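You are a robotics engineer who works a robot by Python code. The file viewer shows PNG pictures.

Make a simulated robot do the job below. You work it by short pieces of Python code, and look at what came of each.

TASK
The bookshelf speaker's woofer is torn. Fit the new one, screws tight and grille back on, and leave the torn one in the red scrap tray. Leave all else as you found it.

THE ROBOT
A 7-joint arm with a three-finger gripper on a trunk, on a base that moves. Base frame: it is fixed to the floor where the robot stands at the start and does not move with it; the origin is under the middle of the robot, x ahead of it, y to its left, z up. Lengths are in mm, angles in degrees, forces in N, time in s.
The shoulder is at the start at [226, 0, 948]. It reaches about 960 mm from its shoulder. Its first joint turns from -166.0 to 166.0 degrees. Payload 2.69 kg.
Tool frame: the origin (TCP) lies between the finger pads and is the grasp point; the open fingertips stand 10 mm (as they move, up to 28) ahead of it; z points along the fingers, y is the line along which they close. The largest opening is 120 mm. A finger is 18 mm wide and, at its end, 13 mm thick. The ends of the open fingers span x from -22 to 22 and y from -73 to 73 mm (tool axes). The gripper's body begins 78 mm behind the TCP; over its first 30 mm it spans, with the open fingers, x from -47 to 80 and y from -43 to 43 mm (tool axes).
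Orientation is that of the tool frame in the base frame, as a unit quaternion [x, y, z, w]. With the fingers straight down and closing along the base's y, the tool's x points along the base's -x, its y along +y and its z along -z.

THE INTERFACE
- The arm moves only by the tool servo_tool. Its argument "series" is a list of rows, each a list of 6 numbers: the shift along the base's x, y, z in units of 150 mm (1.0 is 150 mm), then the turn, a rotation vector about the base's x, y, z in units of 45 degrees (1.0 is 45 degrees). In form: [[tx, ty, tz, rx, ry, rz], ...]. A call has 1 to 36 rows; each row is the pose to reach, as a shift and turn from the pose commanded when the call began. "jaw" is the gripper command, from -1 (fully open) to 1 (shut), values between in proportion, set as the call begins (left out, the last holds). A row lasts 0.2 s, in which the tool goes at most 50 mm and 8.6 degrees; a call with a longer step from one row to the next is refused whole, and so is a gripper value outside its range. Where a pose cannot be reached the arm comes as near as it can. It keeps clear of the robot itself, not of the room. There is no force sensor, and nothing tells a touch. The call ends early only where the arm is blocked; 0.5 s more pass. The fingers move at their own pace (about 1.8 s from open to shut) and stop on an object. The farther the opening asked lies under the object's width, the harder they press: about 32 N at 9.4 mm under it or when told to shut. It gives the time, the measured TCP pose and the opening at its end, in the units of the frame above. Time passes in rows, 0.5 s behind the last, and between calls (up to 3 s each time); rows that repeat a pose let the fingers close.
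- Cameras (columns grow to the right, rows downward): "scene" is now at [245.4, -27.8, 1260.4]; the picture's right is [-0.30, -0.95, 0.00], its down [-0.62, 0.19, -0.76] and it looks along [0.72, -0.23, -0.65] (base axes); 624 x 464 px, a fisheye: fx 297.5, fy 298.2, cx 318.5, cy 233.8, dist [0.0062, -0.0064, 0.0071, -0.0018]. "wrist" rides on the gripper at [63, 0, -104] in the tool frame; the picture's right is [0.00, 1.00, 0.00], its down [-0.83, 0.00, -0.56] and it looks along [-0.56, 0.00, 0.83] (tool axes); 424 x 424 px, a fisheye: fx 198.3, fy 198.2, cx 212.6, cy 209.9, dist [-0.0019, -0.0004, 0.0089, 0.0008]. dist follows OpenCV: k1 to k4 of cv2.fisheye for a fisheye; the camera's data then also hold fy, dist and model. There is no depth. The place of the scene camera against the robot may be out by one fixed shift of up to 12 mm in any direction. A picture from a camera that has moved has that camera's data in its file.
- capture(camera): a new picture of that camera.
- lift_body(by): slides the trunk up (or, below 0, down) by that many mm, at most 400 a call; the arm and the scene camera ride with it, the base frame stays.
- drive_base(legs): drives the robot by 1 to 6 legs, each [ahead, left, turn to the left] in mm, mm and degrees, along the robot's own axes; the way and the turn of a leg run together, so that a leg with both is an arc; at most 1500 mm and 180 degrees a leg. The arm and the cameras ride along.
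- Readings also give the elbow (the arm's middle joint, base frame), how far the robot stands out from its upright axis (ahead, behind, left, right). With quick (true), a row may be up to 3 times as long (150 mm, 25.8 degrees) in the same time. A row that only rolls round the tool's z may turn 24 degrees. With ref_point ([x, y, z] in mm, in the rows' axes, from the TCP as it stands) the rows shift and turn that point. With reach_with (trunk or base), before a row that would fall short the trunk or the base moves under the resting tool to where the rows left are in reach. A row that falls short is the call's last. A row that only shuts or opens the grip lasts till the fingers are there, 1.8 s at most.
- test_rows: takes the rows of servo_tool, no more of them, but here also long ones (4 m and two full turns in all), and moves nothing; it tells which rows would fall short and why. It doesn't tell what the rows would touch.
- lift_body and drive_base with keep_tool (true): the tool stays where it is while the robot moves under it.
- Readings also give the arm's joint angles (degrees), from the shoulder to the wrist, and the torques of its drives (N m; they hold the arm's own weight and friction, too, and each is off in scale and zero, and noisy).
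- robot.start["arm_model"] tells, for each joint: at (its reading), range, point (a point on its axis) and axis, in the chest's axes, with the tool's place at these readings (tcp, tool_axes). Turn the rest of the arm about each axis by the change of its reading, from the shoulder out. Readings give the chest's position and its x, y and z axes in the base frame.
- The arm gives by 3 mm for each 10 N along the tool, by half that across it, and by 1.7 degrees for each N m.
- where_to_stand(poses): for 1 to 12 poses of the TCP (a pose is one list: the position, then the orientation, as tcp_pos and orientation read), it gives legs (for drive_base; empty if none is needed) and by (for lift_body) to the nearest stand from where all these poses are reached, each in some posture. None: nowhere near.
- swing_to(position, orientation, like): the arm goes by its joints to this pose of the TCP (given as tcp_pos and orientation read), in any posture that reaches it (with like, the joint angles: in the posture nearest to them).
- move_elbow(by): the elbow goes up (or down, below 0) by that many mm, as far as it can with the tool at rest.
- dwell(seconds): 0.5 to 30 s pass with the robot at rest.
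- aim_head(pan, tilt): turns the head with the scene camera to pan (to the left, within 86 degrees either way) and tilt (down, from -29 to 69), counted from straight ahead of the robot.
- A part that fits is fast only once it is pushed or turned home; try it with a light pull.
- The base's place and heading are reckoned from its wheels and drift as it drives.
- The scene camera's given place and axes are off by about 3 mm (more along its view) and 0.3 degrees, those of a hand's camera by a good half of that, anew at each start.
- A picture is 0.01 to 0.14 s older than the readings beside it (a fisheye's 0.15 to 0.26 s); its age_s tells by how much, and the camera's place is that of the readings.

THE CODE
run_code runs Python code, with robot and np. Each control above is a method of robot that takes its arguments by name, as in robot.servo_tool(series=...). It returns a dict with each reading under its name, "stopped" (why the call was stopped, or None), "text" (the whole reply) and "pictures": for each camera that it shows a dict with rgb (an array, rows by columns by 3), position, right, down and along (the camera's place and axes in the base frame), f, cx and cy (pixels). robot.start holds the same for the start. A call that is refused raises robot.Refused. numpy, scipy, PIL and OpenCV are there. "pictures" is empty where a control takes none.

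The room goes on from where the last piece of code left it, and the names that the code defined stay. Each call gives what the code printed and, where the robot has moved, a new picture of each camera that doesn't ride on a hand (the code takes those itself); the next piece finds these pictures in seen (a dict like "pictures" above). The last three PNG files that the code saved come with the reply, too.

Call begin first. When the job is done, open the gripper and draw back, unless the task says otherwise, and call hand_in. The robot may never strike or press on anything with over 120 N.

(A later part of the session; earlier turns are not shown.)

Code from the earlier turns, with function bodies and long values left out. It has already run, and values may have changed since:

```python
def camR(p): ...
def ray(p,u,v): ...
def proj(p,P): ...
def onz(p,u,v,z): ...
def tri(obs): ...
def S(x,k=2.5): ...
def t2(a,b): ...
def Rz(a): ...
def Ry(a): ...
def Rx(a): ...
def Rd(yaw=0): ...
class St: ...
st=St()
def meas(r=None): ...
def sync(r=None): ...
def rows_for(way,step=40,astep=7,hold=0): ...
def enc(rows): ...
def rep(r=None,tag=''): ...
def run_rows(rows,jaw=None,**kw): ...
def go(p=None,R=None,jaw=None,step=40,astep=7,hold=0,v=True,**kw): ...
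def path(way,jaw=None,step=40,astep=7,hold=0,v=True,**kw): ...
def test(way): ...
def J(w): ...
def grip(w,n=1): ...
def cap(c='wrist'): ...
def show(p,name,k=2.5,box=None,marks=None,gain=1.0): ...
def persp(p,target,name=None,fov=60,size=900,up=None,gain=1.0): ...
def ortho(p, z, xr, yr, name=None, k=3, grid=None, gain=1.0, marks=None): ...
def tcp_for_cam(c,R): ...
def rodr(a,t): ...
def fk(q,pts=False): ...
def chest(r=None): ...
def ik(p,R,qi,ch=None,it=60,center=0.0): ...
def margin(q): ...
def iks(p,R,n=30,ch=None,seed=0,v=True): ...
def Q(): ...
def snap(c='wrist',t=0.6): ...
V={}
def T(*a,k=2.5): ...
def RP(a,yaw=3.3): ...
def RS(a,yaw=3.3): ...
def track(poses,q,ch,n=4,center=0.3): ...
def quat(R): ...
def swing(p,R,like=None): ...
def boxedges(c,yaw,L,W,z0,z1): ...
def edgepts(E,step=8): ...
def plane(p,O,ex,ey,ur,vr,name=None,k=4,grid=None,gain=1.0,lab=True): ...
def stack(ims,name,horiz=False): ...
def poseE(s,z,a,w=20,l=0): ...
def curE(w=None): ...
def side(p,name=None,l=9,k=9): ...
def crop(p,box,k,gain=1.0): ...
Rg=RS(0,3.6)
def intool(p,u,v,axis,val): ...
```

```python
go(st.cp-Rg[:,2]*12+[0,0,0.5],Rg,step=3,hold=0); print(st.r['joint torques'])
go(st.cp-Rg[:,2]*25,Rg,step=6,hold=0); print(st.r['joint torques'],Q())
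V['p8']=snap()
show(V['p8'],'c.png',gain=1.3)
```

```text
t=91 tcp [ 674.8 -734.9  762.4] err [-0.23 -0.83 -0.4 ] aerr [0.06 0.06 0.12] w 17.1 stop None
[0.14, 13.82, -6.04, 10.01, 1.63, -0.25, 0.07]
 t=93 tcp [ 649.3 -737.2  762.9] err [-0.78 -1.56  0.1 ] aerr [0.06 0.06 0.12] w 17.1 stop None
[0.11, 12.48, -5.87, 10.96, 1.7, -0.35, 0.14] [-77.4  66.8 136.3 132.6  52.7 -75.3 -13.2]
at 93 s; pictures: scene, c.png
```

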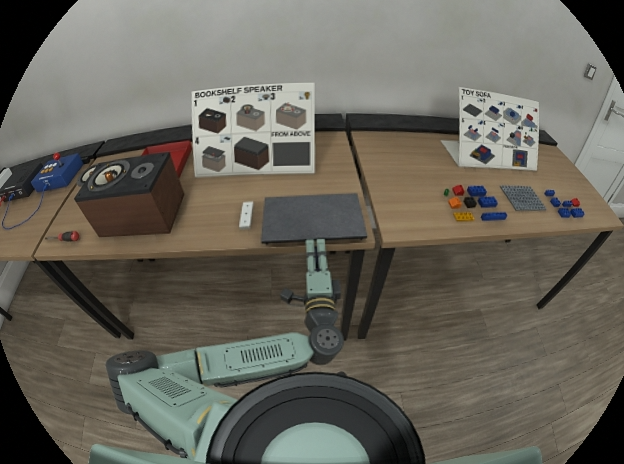

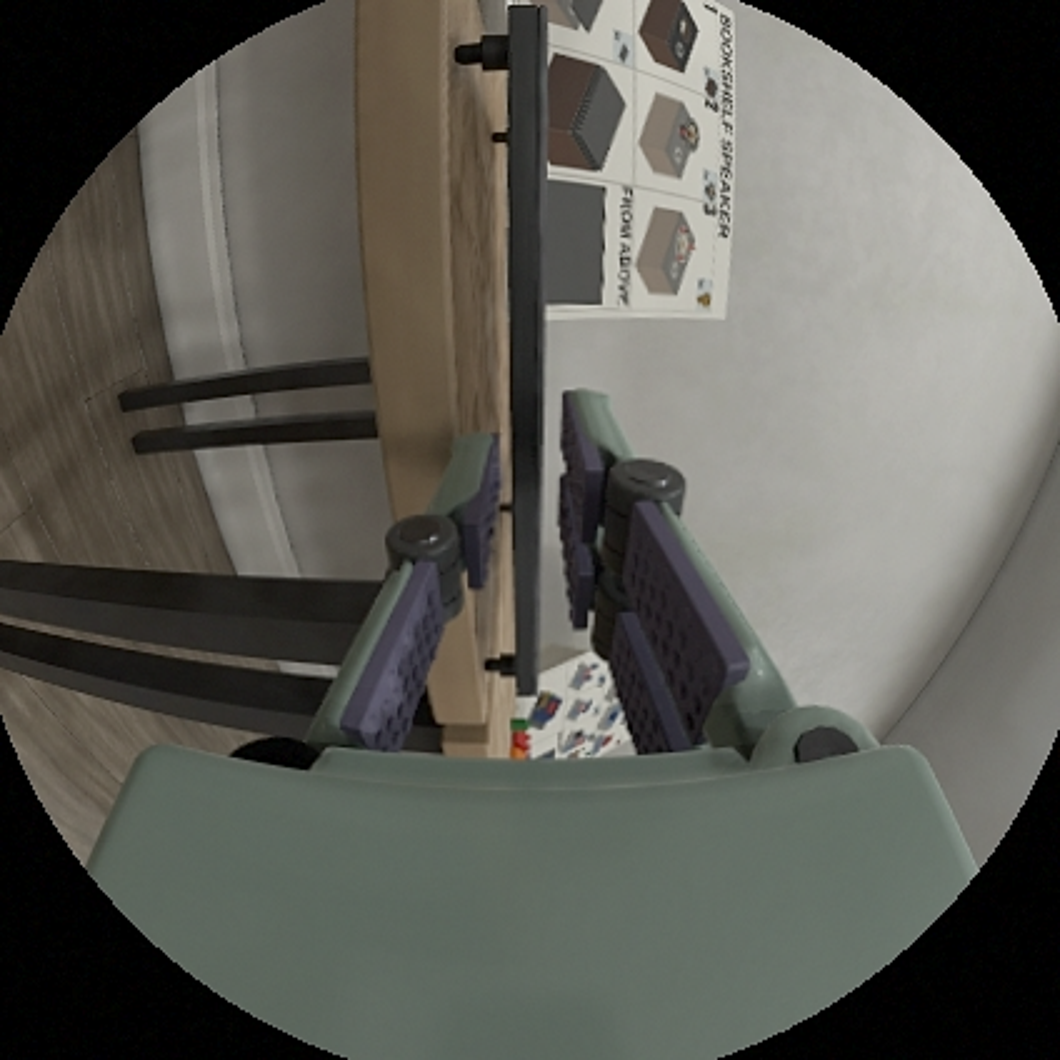

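```python
way=[([655,-735,850],RS(10,3.6)),([690,-735,960],RS(45,3.6)),([700,-735,1020],RS(90,0))]
r=test(way)
if 'would fall short' not in r['text']:
    path(way,jaw=J(70)); print(Q())
    V['p9']=snap(); ortho(V['p9'],769,(620,950),(-950,-480),'b.png',k=2.5,grid=20,gain=1.3)
    r=robot.drive_base(legs=[[-60,830,0]]); sync(r); print(r['text'])
```

```text
would fall short: row 2, 3 (row 2: joint 4 at its end (1 is at the shoulder); short by 53.0 mm and 16.0 degrees; another posture of the arm reaches the last pose; with reach_with the robot looks for a place from which the rows are in reach)
at 93 s; pictures: scene
```

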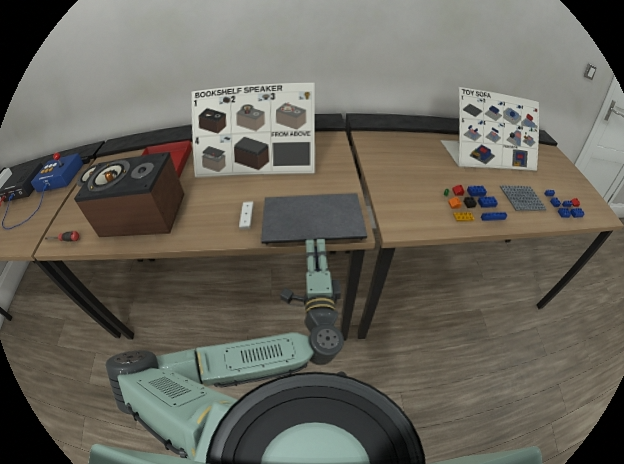

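```python
def safe(way,**kw):
    rows=rows_for(way,step=60,astep=15)[:36]
    r=robot.test_rows(series=enc(rows))
    if 'would fall short' in r['text']:
        print('NOT MOVED:',r['text']); return False
    return path(way,**kw)
way=[([650,-737,810],RS(0,3.6)),([720,-735,870],RS(10,3.6)),([740,-735,940],RS(45,3.6)),([700,-735,1020],RS(90,0))]
if safe(way):
    print(Q())
    V['p9']=snap(); ortho(V['p9'],769,(620,950),(-950,-480),'b.png',k=2.5,grid=20,gain=1.3)
    r=robot.drive_base(legs=[[-60,830,0]]); sync(r); print(r['text'])
```

```text
t=97 tcp [ 698.4 -734.7 1018.3] err [-1.6  0.3 -1.7] aerr [ 0.16  0.   -0.  ] w 17.1 stop None
[ -48.7  107.5   74.2   90.7 -108.2 -104.8   43. ]
time_s: 104.8
tcp_pos: [642.7, 98.5, 1019.4]
orientation: [0.704, 0.71, 0.001, 0.0]
grip_width: 17.1
joint angles: [-48.8, 107.5, 74.2, 90.8, -108.2, -104.8, 43.1]
joint torques: [0.52, 22.63, -7.16, -1.4, -0.31, 0.03, 0.07]
elbow: [382.7, 325.6, 1148.3]
trunk travel left (down, up): [-611.0, 2.0]
robot x, y, heading: [-98.1, 91.4, 0.1]
stands out: [788.0, 306.0, 306.0, 306.0]
chest position: [31.3, 91.1, 1033.4]
chest axes: [[1.0, 0.0046, 0.0003], [-0.0046, 1.0, -0.0004], [-0.0003, 0.0004, 1.0]]
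head pan, tilt: [0.0, 47.9]
at 105 s; pictures: scene, b.png
```

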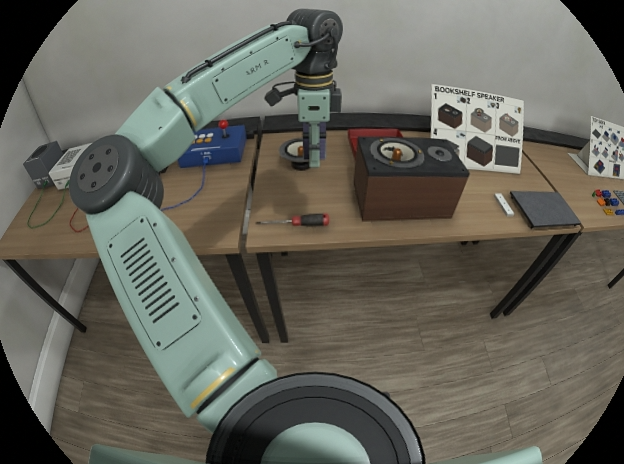

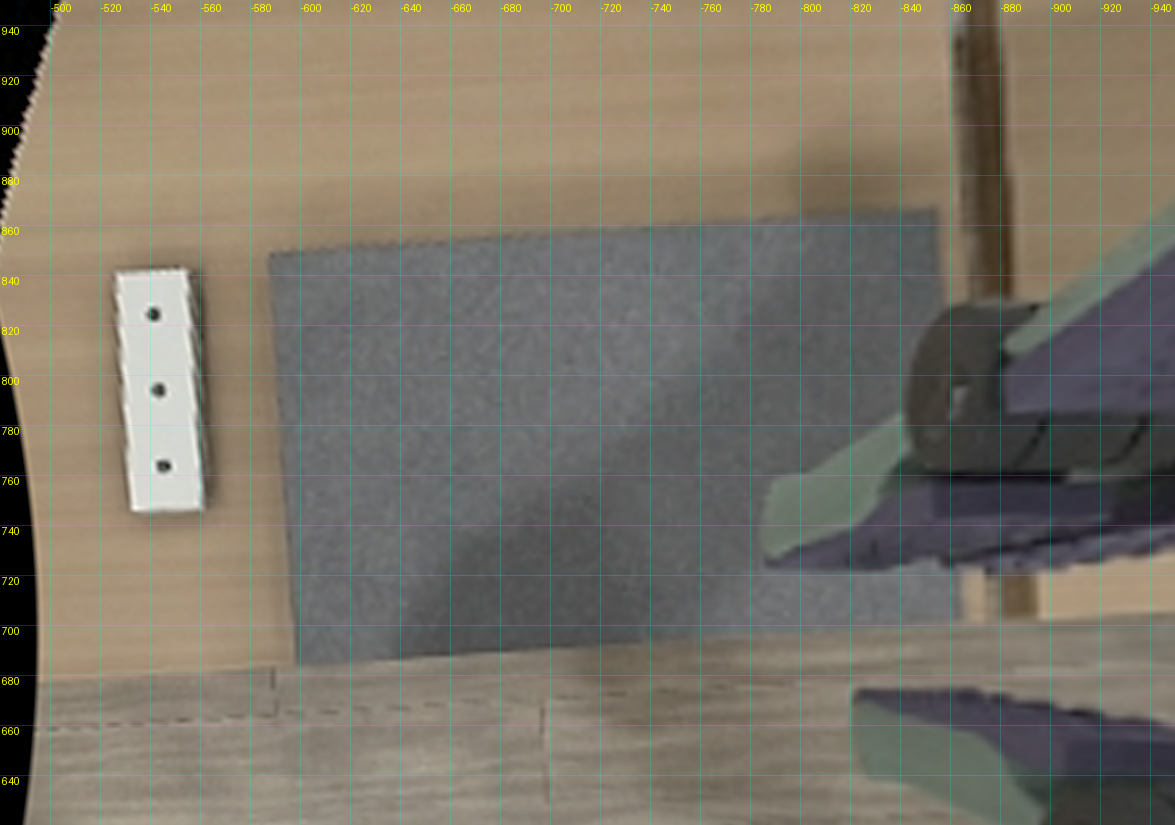

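```python
safe([([708,140,900],Rd(-90))],jaw=J(75)); V['s2']=snap()
safe([([708,90,830],Rd(-90))]); V['s3']=snap(); print(Q())
stack([ortho(V[n],756,(620,780),(20,300),k=4,grid=20,gain=1.3) for n in ['s2','s3']],'b.png')
show(V['s3'],'c.png')
```

```text
t=106 tcp [707.9 140.9 899.1] err [-0.1  0.9 -0.9] aerr [-0.    0.   -0.32] w 75.2 stop None
 t=108 tcp [708.   89.9 830.2] err [ 0.  -0.1  0.2] aerr [ 0.08 -0.08 -0.08] w 75.2 stop None
[-42.4  93.5  88.5  85.3 -93.3 -91.8  47.4]
at 108 s; pictures: scene, b.png, c.png
```

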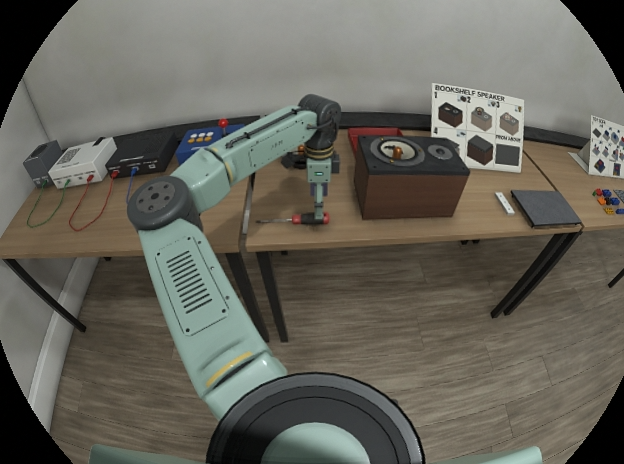

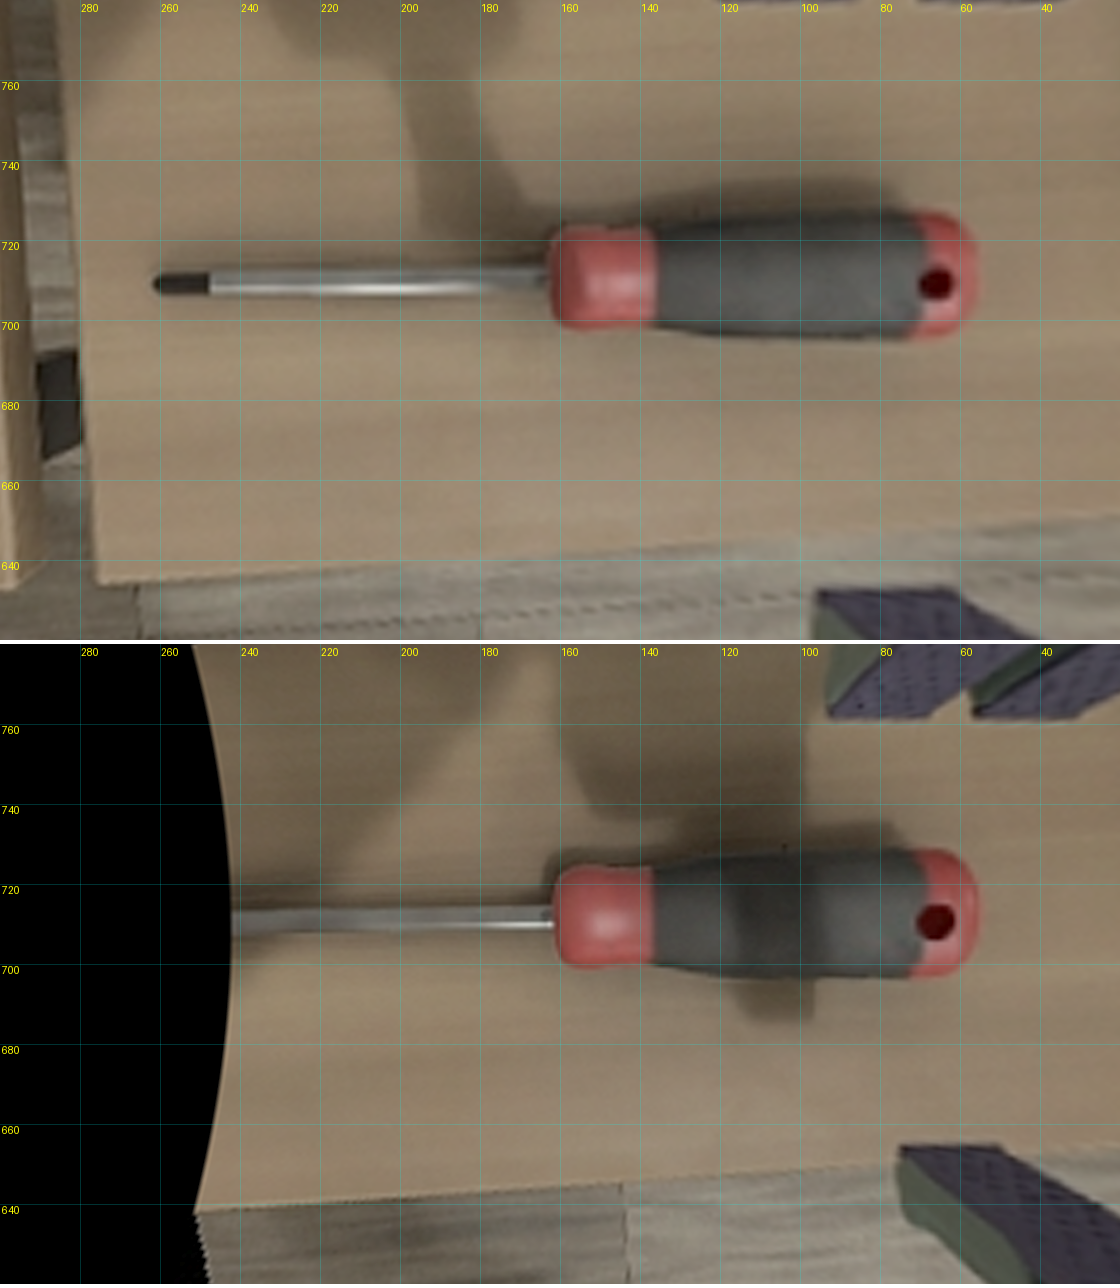

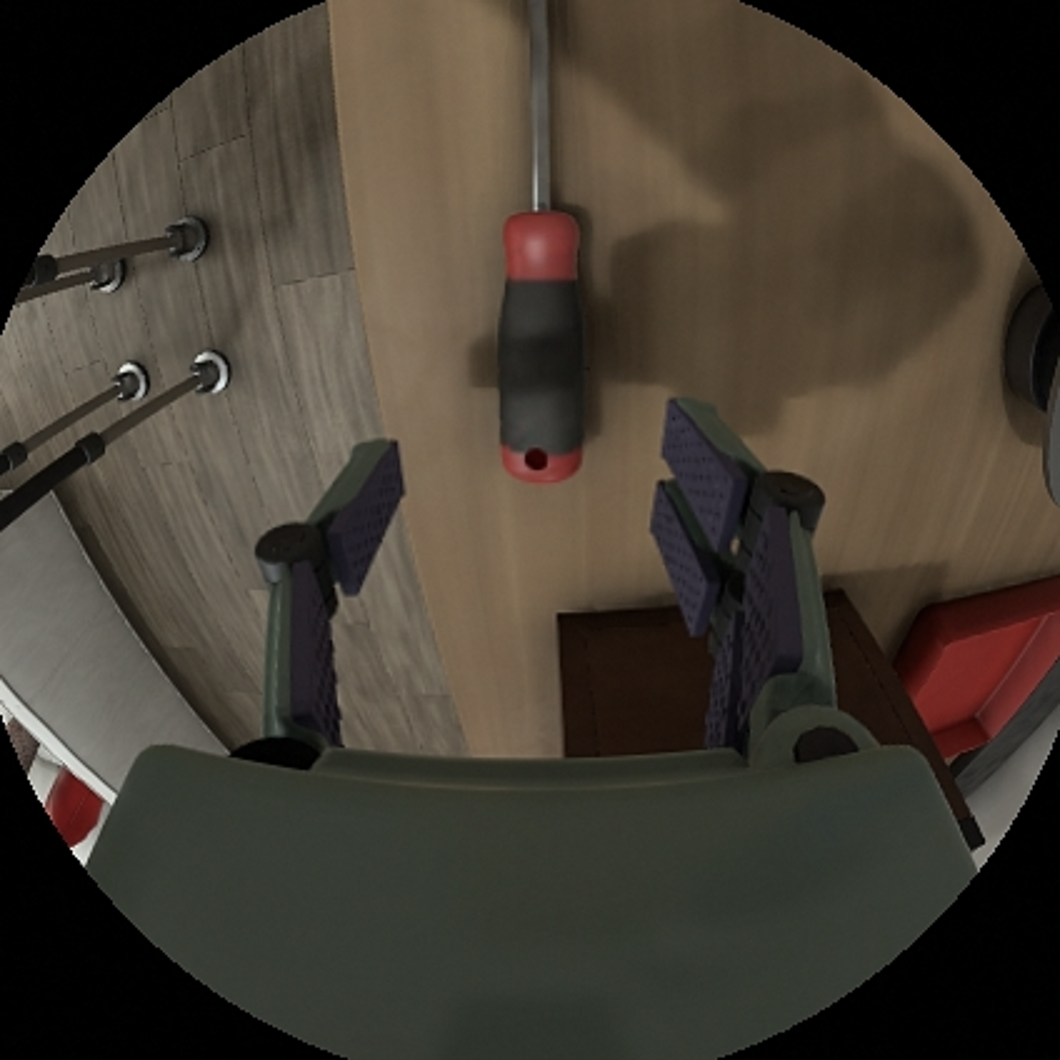

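```python
TZ=741
DRV_HOME=dict(end=[712,56],tip=[709,262])
go([712,101,800],Rd(-89.3),jaw=J(55),step=20,v=False)
go([712,101,772.5],Rd(-89.3),step=8,hold=1)
go(jaw=1,hold=4); 
go([712,101,810],step=10); V['s4']=snap()
safe([([690,110,830],Rd(-135)),([660,115,830],Rd(-176.3))]); V['s5']=snap(); print(Q())
show(V['s5'],'c.png')
p=V['s5']
ortho(p,TZ,(580,840),(20,220),'b.png',k=4,grid=20,gain=1.3)
```

```text
t=110 tcp [712.  101.  771.3] err [ 0.   0.  -1.2] aerr [ 0.   -0.16 -0.38] w 55.2 stop None
 t=112 tcp [712.  101.  771.4] err [ 0.   0.  -1.1] aerr [ 0.   -0.16 -0.38] w 33.0 stop None
 t=113 tcp [711.2 101.5 809.7] err [-0.8  0.5 -0.3] aerr [-0.08 -0.24 -0.21] w 33.0 stop None
 t=117 tcp [658.9 116.5 830.3] err [-1.1  1.5  0.3] aerr [-0.12  0.23 -0.15] w 33.0 stop None
[-50.9  93.2  86.8  96.7 -93.8 -92.9 130.7]
at 118 s; pictures: scene, c.png, b.png
```

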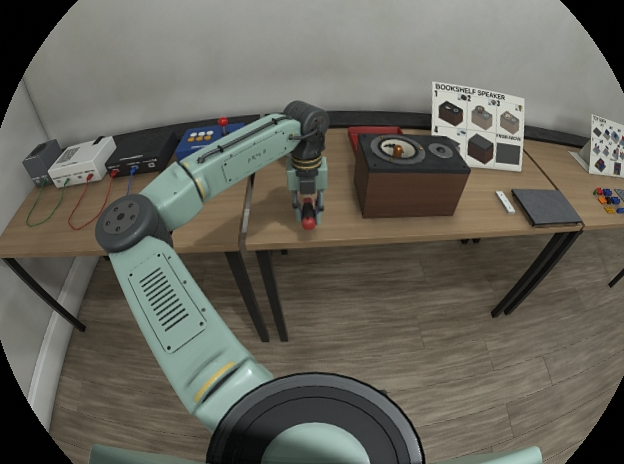

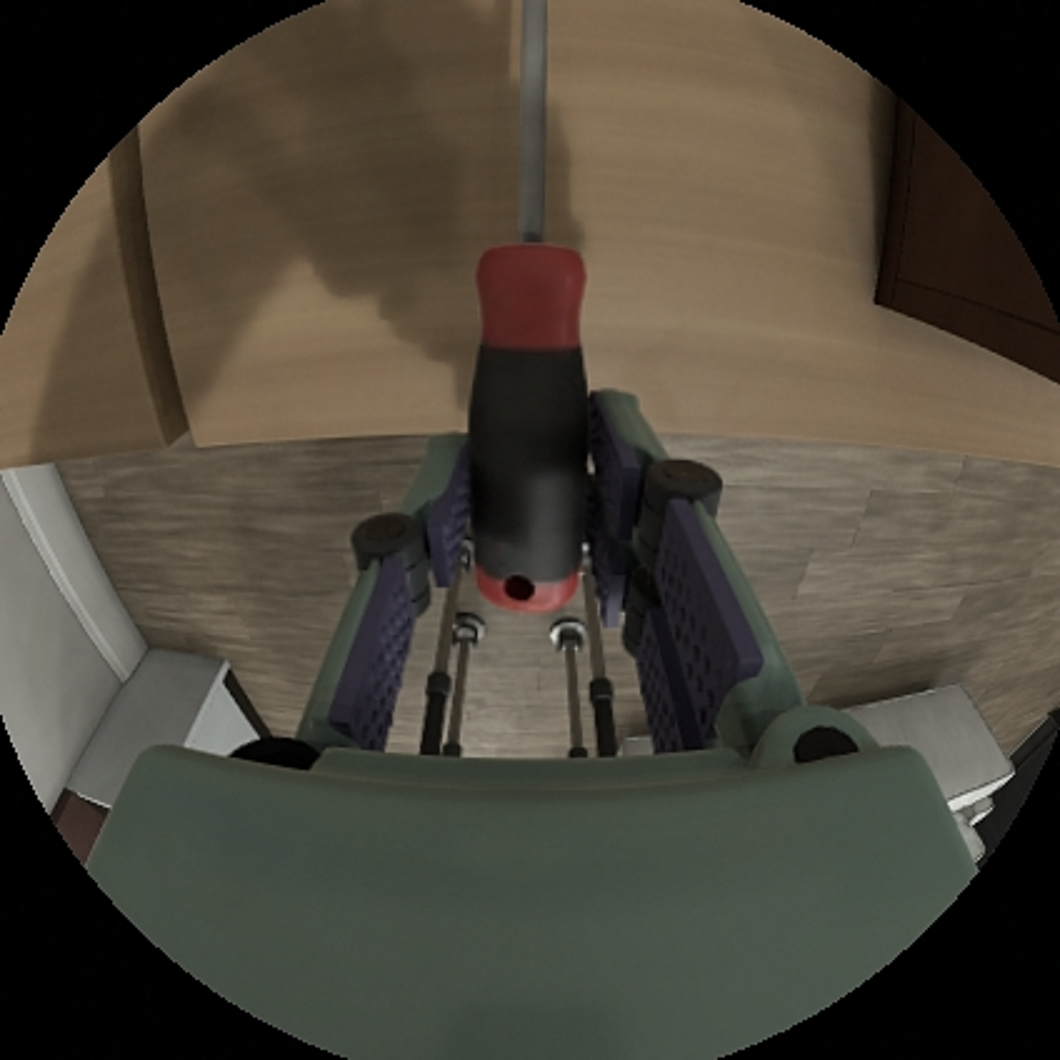

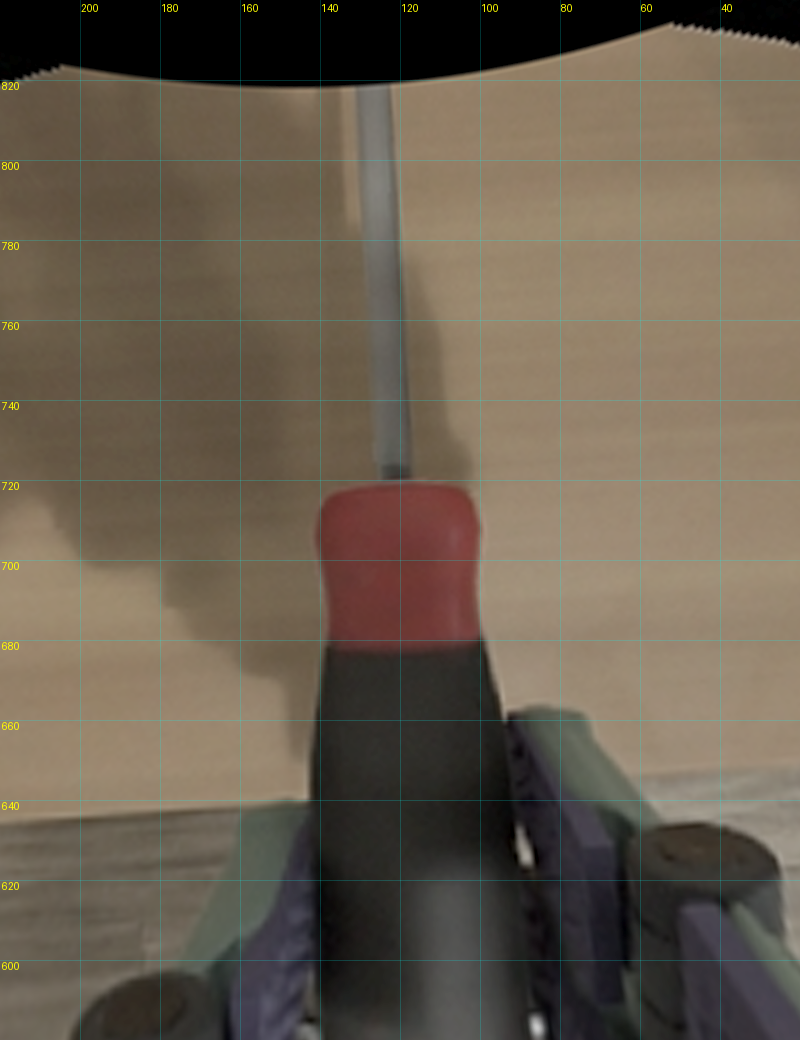

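```python
go([647,115,785],step=15,v=False)
go([647,115,772],step=4,hold=2); print(st.r['joint torques'])
go(jaw=J(40),hold=3); go(jaw=J(56),hold=2)
V['s6']=snap()
go([647,115,840],step=15); V['s7']=snap(1.5)
ortho(V['s7'],756,(580,840),(20,220),'b.png',k=4,grid=20,gain=1.3)
show(V['s7'],'c.png')
```

```text
t=120 tcp [646.5 115.3 771.3] err [-0.5  0.3 -0.7] aerr [ 0.01 -0.23 -0.15] w 33.0 stop None
[-0.07, 22.4, -8.22, 2.9, -0.17, 0.14, 0.02]
 t=122 tcp [646.5 115.4 771.3] err [-0.5  0.4 -0.7] aerr [ 0.01 -0.23 -0.15] w 40.0 stop None
 t=123 tcp [646.5 115.4 771.3] err [-0.5  0.4 -0.7] aerr [ 0.01 -0.23 -0.15] w 56.0 stop None
 t=125 tcp [646.2 115.9 839.4] err [-0.8  0.9 -0.6] aerr [ 0.01 -0.23 -0.15] w 56.0 stop None
Traceback (most recent call last):
  File "code40", line 6, in <module>
    go([647,115,840],step=15); V['s7']=snap(1.5)
                                       ~~~~^^^^^
  File "code13", line 4, in snap
    p=cap(c); p['tcp'],p['R']=meas(r); p['w']=r['grip_width']; p['q']=Q()
  File "code3", line 64, in cap
    return robot.capture(camera=c)['pictures'][c]
           ~~~~~~~~~~~~~^^^^^^^^^^
Refused: no such camera
at 125 s; pictures: scene
```

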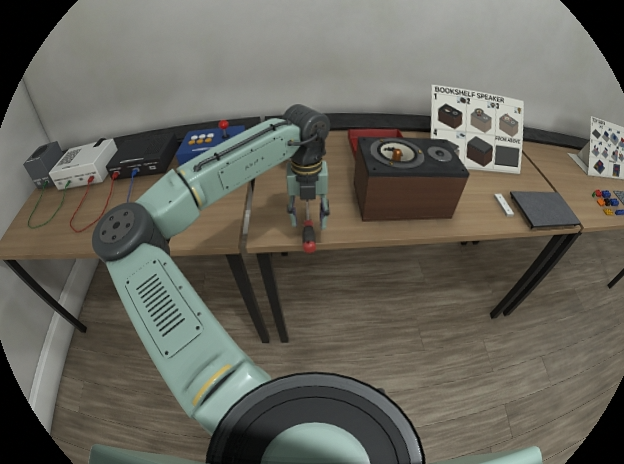

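```python
V['s7']=snap()
ortho(V['s7'],756,(580,840),(20,220),'b.png',k=4,grid=20,gain=1.3)
def RH(a,yaw=3.7): return Rz(yaw)@Ry(-90+a)@Rd(180)
q=Q()
for p_,R_ in [([620,113,850],RH(60)),([580,111,810],RH(25)),([555,109,770],RH(0)),([610,113,757],RH(0))]:
    q,e=ik(p_,R_,q,center=0.3); print(np.round(q),e)
```

```text
[-67.  93.  88. 129. -66. -78. 111.] 0.00990771756912407
[-82.  72. 115. 147.   4. -75. 100.] 8.837607843287147
[-91.  63. 142. 138.  59. -68.  82.] 0.040943516422472424
[-89.  57. 133. 130.  55. -60.  83.] 0.028067047295516304
at 126 s; pictures: scene, b.png
```

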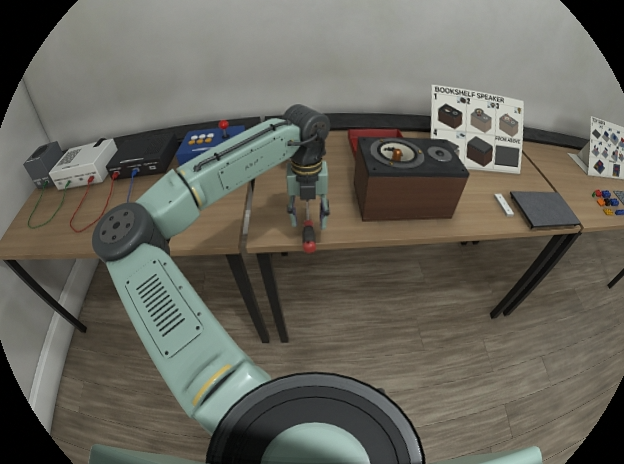

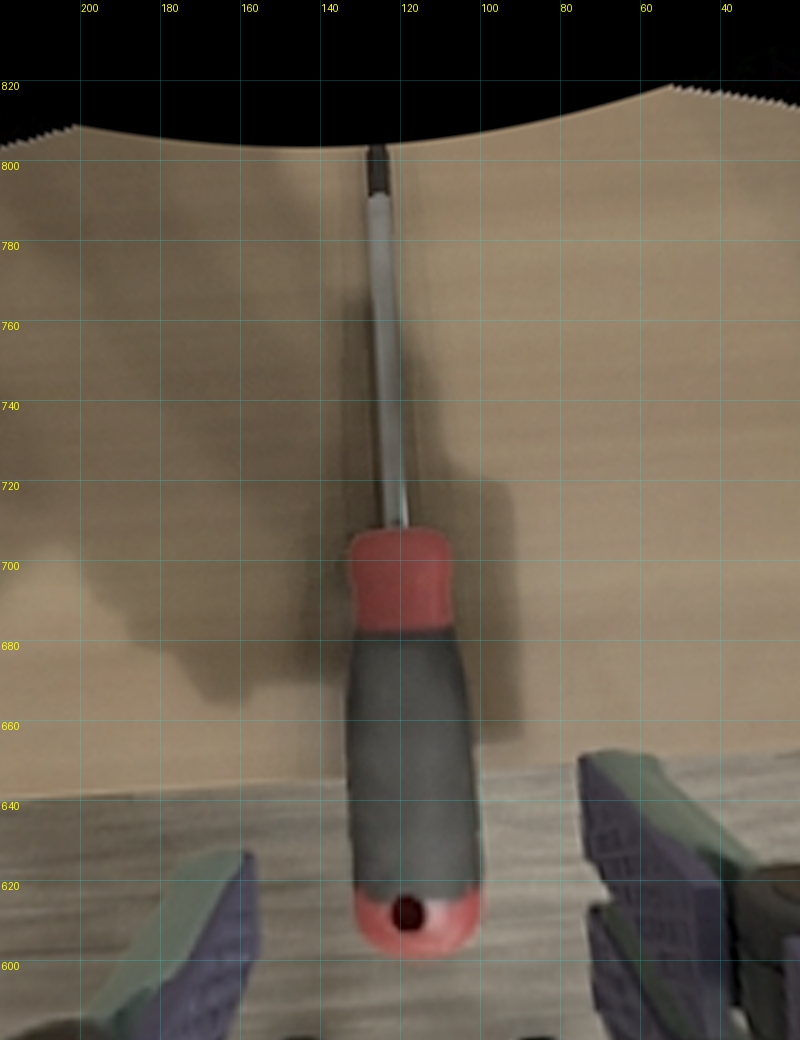

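```python
Rh=RH(4.5,3.0)
if safe([([680,115,860],RH(60,3)),([690,116,850],RH(30,3)),([660,116,830],Rh),([604,114,800],Rh)]):
    V['s8']=snap(); print(Q())
    show(V['s8'],'c.png')
    print('hole',T(('s7',*[(x+.5)*2.5-.5 for x in proj(V['s7'],[611.5,118,756])]),('s6',*[(x+.5)*2.5-.5 for x in proj(V['s7'],[611.5,118,756])])))
    ortho(V['s8'],759,(580,840),(20,220),'b.png',k=4,grid=20,gain=1.3)
```

```text
t=130 tcp [603.6 113.8 800.2] err [-0.4 -0.2  0.2] aerr [ 0.04 -0.2  -0.  ] w 56.0 stop None
[-85.3  65.9 128.3 138.4  41.1 -65.9  87.7]
hole (array([-1132.68,    79.86, -2613.25]), [15.64, 15.64])
at 130 s; pictures: scene, c.png, b.png
```

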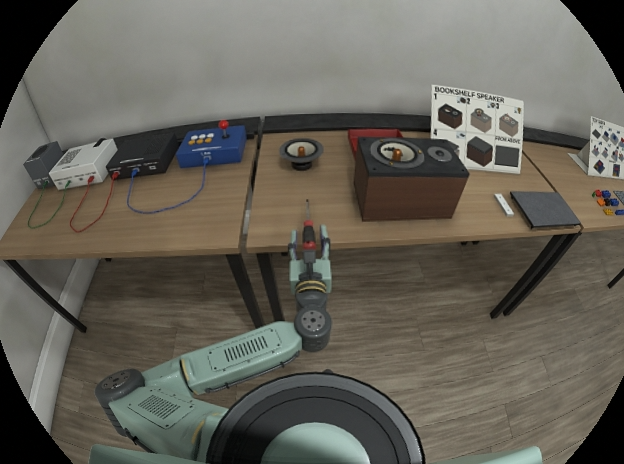

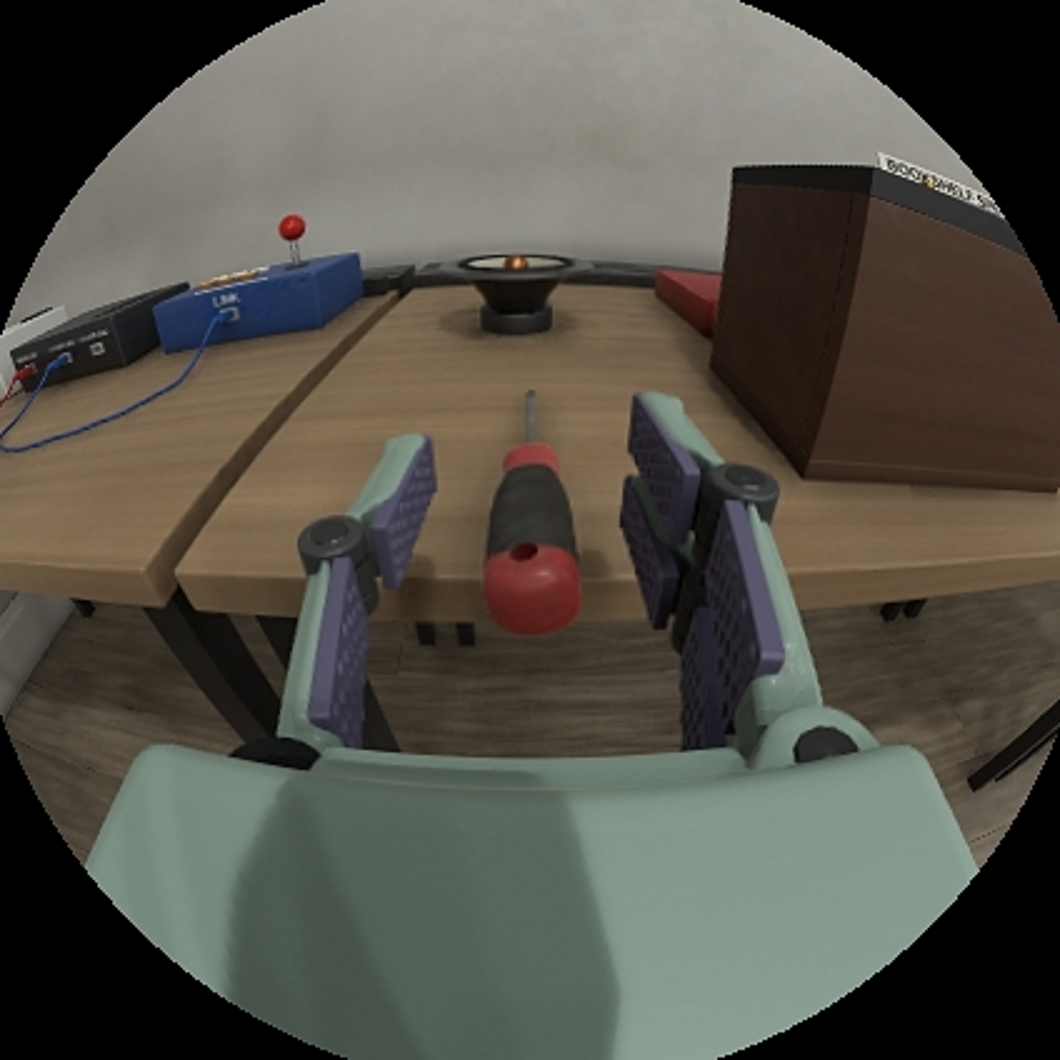

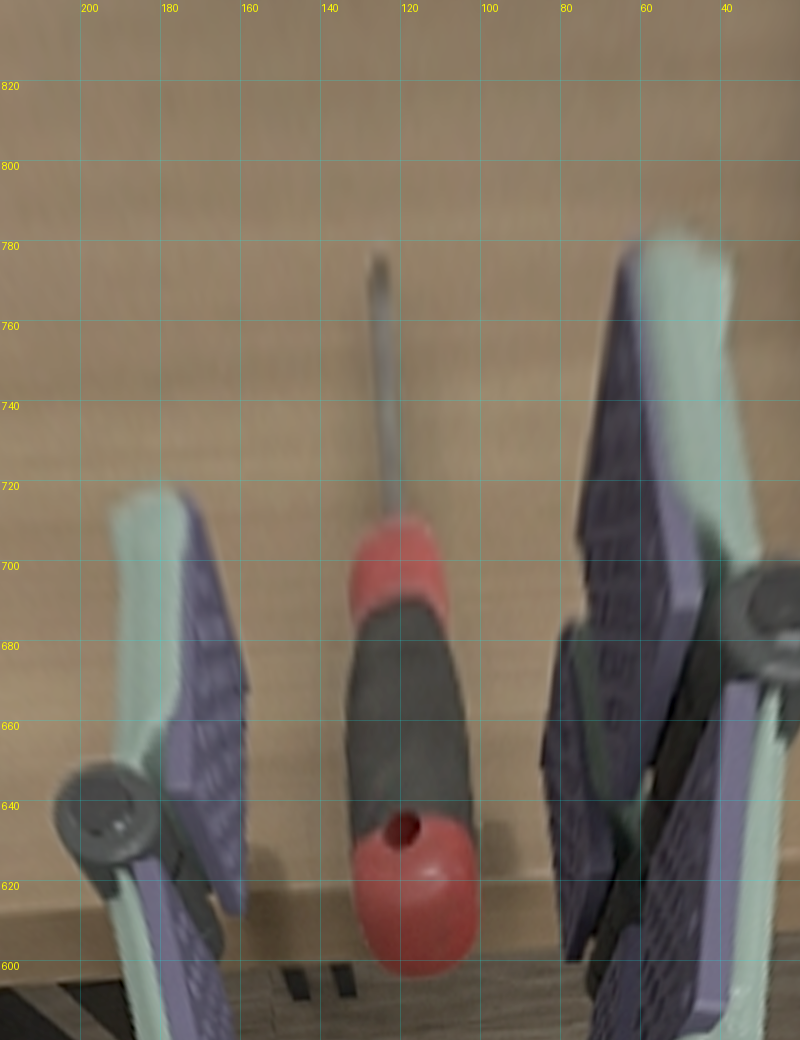

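```python
def TP(*a):
    return tri([(V[n] if isinstance(n,str) else n,*proj(V[n] if isinstance(n,str) else n,P)) for n,P in a])
print('hole',TP(('s7',[611.5,118,756]),('s8',[633,119.3,759])))
print('tip',TP(('s7',[804,126,756]),('s8',[777,125.3,759])))
print('edge',TP(('s7',[646,118,756]),('s8',[618.5,118,759])))
print('grey/red rear top',TP(('s7',[615,115,756]),('s8',[636.5,116,759])))
print('grey/red front top',TP(('s7',[682.5,119.5,756]),('s8',[691.5,119.5,759])))
```

```text
hole (array([619.31, 118.24, 770.95]), [0.06, 0.06])
tip (array([809.11, 126.72, 745.78]), [0.4, 0.4])
edge (array([639.85, 118.67, 738.05]), [0.85, 0.85])
grey/red rear top (array([622.5 , 115.39, 770.89]), [0.03, 0.03])
grey/red front top (array([683.63, 119.32, 763.71]), [0.22, 0.22])
at 130 s; pictures: none, as the robot has not moved
```

```python
Rh=RH(4.0,3.0)
go([606,114.5,775],Rh,jaw=J(46),step=10,v=False)
go([609,115,758.5],Rh,step=5,hold=2); print(st.r['joint torques'])
V['s9']=snap()
go(jaw=J(36),hold=2); go(jaw=1,hold=4); print(st.r['joint torques'])
V['s10']=snap()
drv_grip=(st.cp.copy(),st.cR.copy())
stack([crop(V[n],(130,100,300,310),4,1.3) for n in ['s9','s10']],'c.png',True)
```

```text
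t=132 tcp [608.3 116.7 758.1] err [-0.7  1.7 -0.4] aerr [ 0.2  -0.18  0.16] w 45.8 stop None
[-0.13, 11.83, -5.67, 11.5, 1.36, -0.1, 0.12]
 t=134 tcp [608.3 116.6 758.3] err [-0.7  1.6 -0.2] aerr [ 0.11 -0.02  0.08] w 36.1 stop None
 t=136 tcp [608.3 116.6 758.3] err [-0.7  1.6 -0.2] aerr [ 0.2  -0.18  0.16] w 33.5 stop None
[0.16, 11.48, -5.68, 11.04, 1.41, -0.17, 0.02]
at 136 s; pictures: scene, c.png
```

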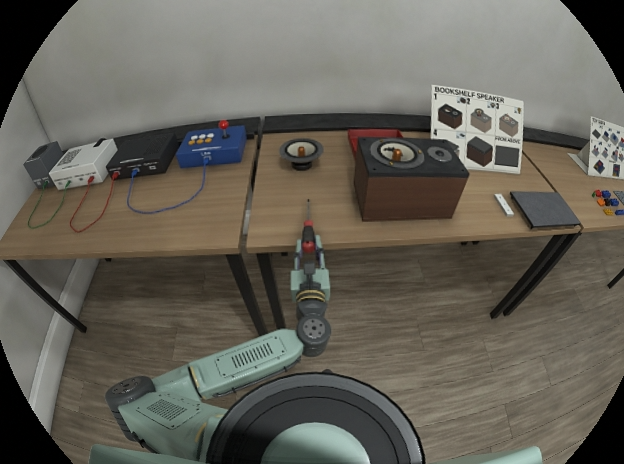

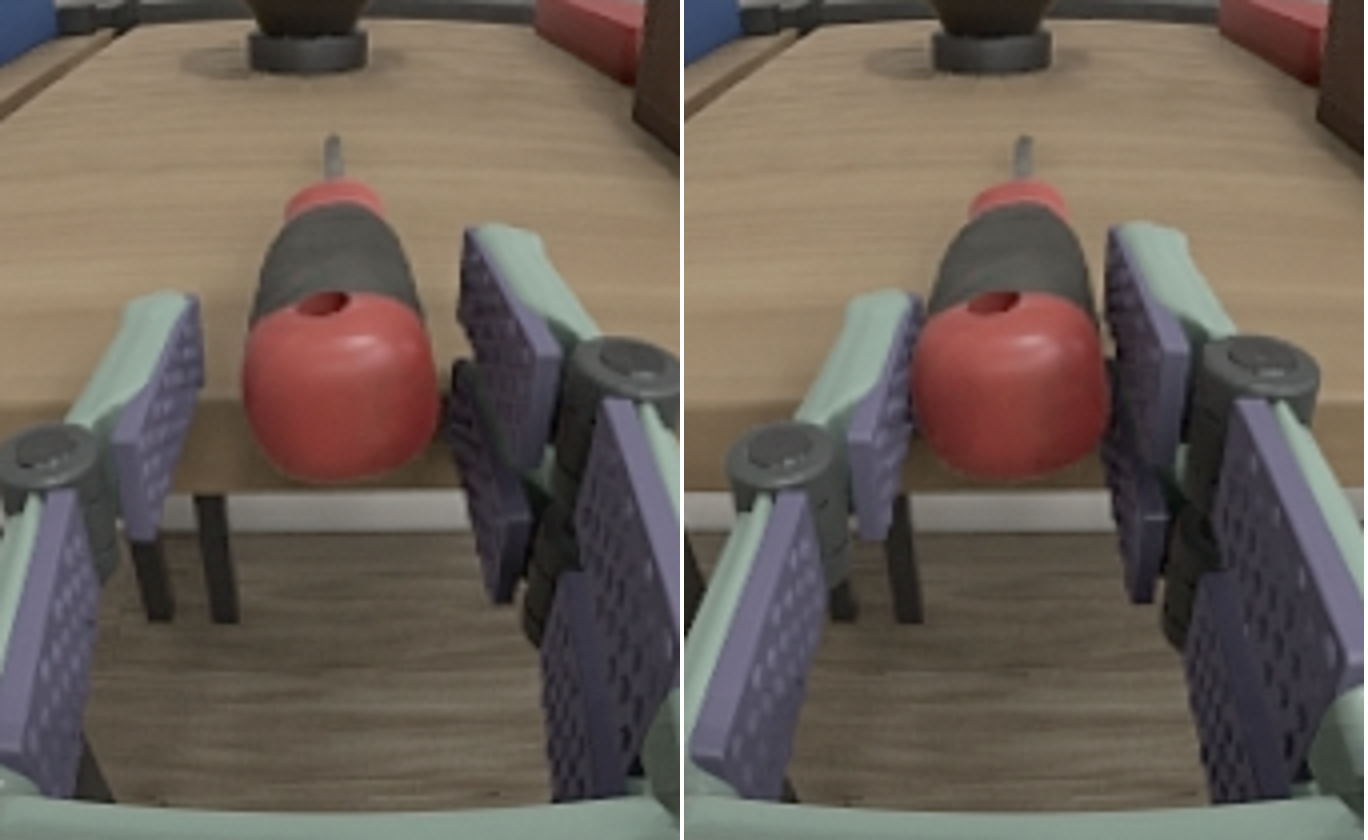

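```python
go(st.cp+[0,0,20],step=6,hold=1); V['s11']=snap()
def tipway(tip,R,L=200): return (np.array(tip,float)-R[:,2]*L,R)
ok=safe([([640,116,830],Rh),([680,118,900],RH(30,3)),([720,120,980],RH(60,3)),([740,130,1000],RH(90,3))],step=25,astep=5)
V['s12']=snap(); print(Q(),st.r['grip_width'])
stack([crop(V[n],(130,100,300,310),3.5,1.3) for n in ['s10','s11','s12']],'c.png',True)
```

```text
t=137 tcp [608.2 116.4 776.5] err [-0.8  1.4 -2. ] aerr [0.1  0.14 0.08] w 33.5 stop None
 t=143 tcp [740.3 130.8 999. ] err [ 0.3  0.8 -1. ] aerr [ 0.12 -0.23 -0.25] w 33.5 stop None
[ -37.8  103.7   77.6   66.5  -97.9 -106.4  146.1] 33.5
at 143 s; pictures: scene, c.png
```

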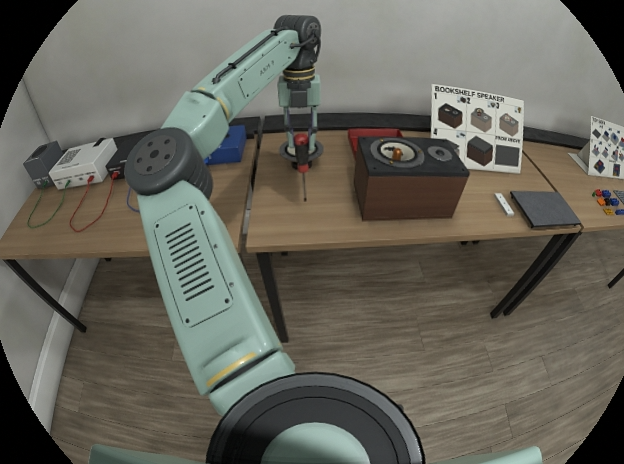

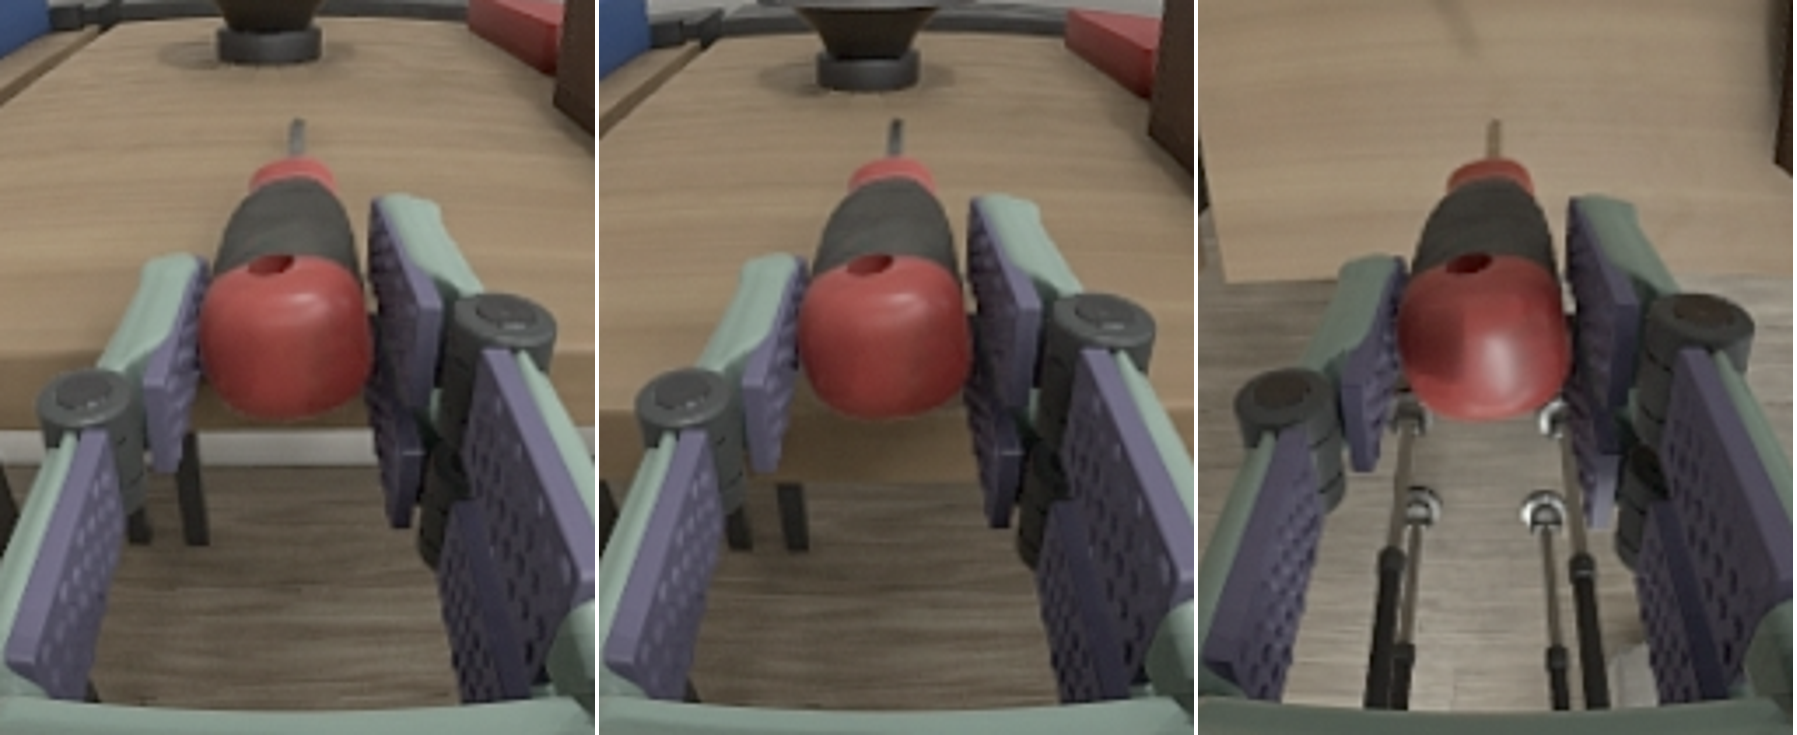

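```python
Rv=RH(90,3)
go([720,130,955],Rv,step=15,hold=1); print(st.r['joint torques'])
for z in [946,943,940,937]:
    go([720,130,z],Rv,step=3,hold=1); print(st.r['joint torques'])
V['t0']=snap(); sc=cap('scene')
stack([crop(V['t0'],(130,100,300,310),3.5,1.3),crop(sc,(260,110,360,230),6)],'c.png',True)
```

```text
t=145 tcp [720.  131.4 954. ] err [ 0.   1.4 -1. ] aerr [ 0.11  0.   -0.14] w 33.5 stop None
[0.89, 26.23, -7.61, 0.64, -0.4, -0.04, 0.1]
 t=146 tcp [720.6 130.6 946.2] err [0.6 0.6 0.2] aerr [ 0.11  0.12 -0.14] w 33.5 stop None
[-0.21, 25.76, -7.78, 1.67, -0.22, 0.17, 0.06]
 t=146 tcp [720.7 130.  943.3] err [0.7 0.  0.3] aerr [ 0.11  0.12 -0.14] w 33.5 stop None
[-0.19, 26.16, -7.33, 1.2, -0.33, 0.04, 0.09]
 t=147 tcp [720.4 129.9 943.3] err [ 0.4 -0.1  3.3] aerr [ 0.11  0.   -0.14] w 33.5 stop None
[0.37, 22.87, -6.0, 1.08, -0.44, 0.01, 0.15]
 t=147 tcp [719.9 131.2 943.2] err [-0.1  1.2  6.2] aerr [ 0.12 -0.11 -0.14] w 33.5 stop None
[0.97, 19.65, -5.08, 1.11, -0.47, 0.04, 0.08]
at 148 s; pictures: scene, c.png
```

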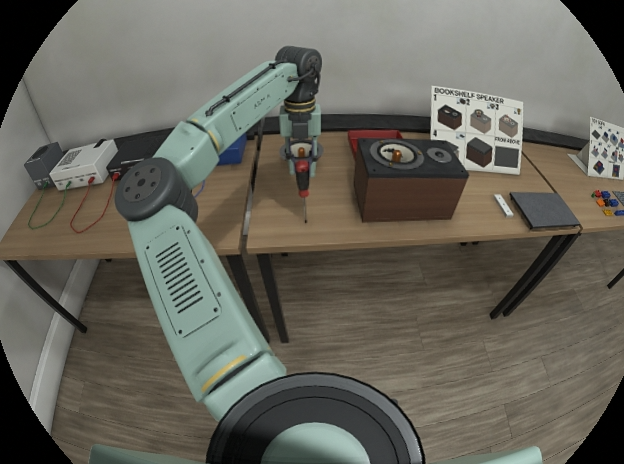

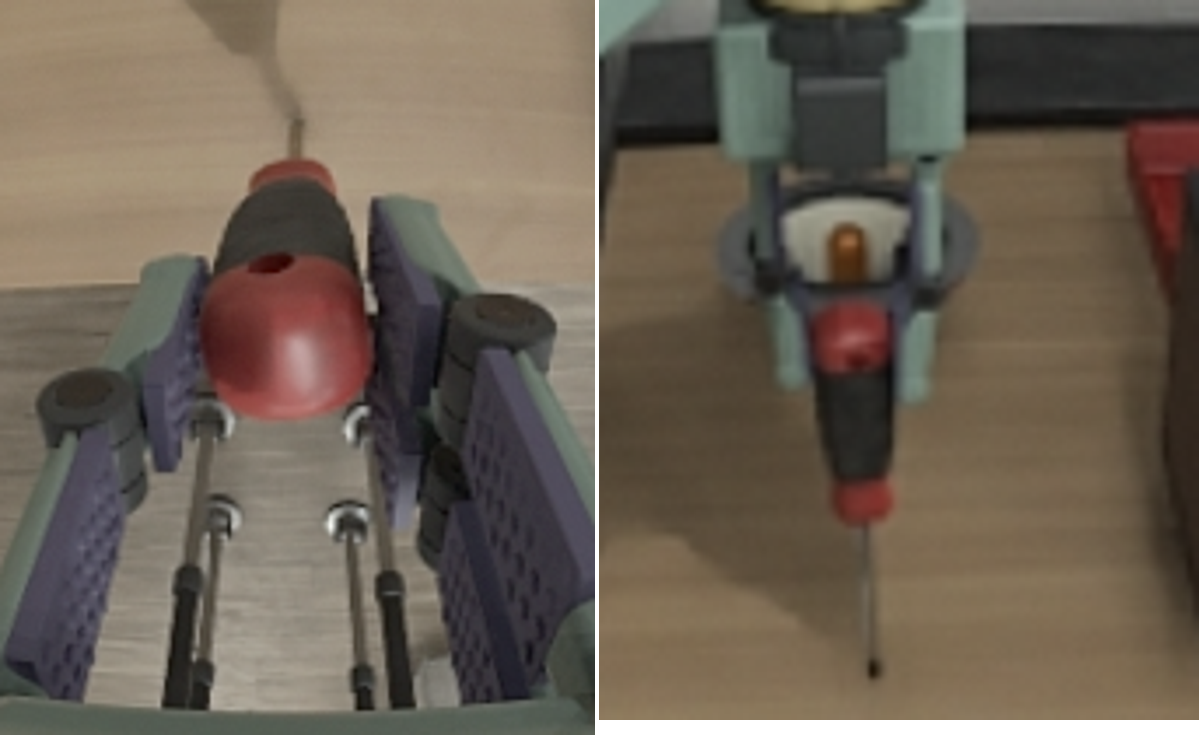

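```python
go([720,130,942],Rv,step=3,hold=1)
go(jaw=J(32),hold=4); V['t1']=snap()
for z in [938,934,930]:
    go([720,130,z],Rv,step=2,hold=1); print(st.r['joint torques'])
V['t2']=snap()
stack([crop(V[n],(130,100,300,310),3.5,1.3) for n in ['t0','t1','t2']],'c.png',True)
```

```text
t=148 tcp [720.2 131.2 943.2] err [0.2 1.2 1.2] aerr [ 0.11  0.   -0.14] w 33.5 stop None
 t=150 tcp [720.3 130.5 941.5] err [ 0.3  0.5 -0.5] aerr [ 0.12 -0.11 -0.14] w 33.1 stop None
 t=152 tcp [720.6 129.6 938.7] err [ 0.6 -0.4  0.7] aerr [ 0.   -0.11 -0.14] w 32.6 stop None
[0.1, 24.03, -6.67, 1.31, -0.17, 0.12, 0.05]
 t=152 tcp [719.2 130.6 934.8] err [-0.8  0.6  0.8] aerr [ 0.01 -0.23 -0.14] w 32.4 stop None
[0.23, 22.34, -6.25, 0.9, -0.42, 0.08, 0.1]
 t=153 tcp [718.2 129.7 931.1] err [-1.8 -0.3  1.1] aerr [ 0.01 -0.23 -0.14] w 32.4 stop None
[0.21, 22.46, -6.38, 1.61, -0.33, 0.01, -0.02]
at 154 s; pictures: scene, c.png
```

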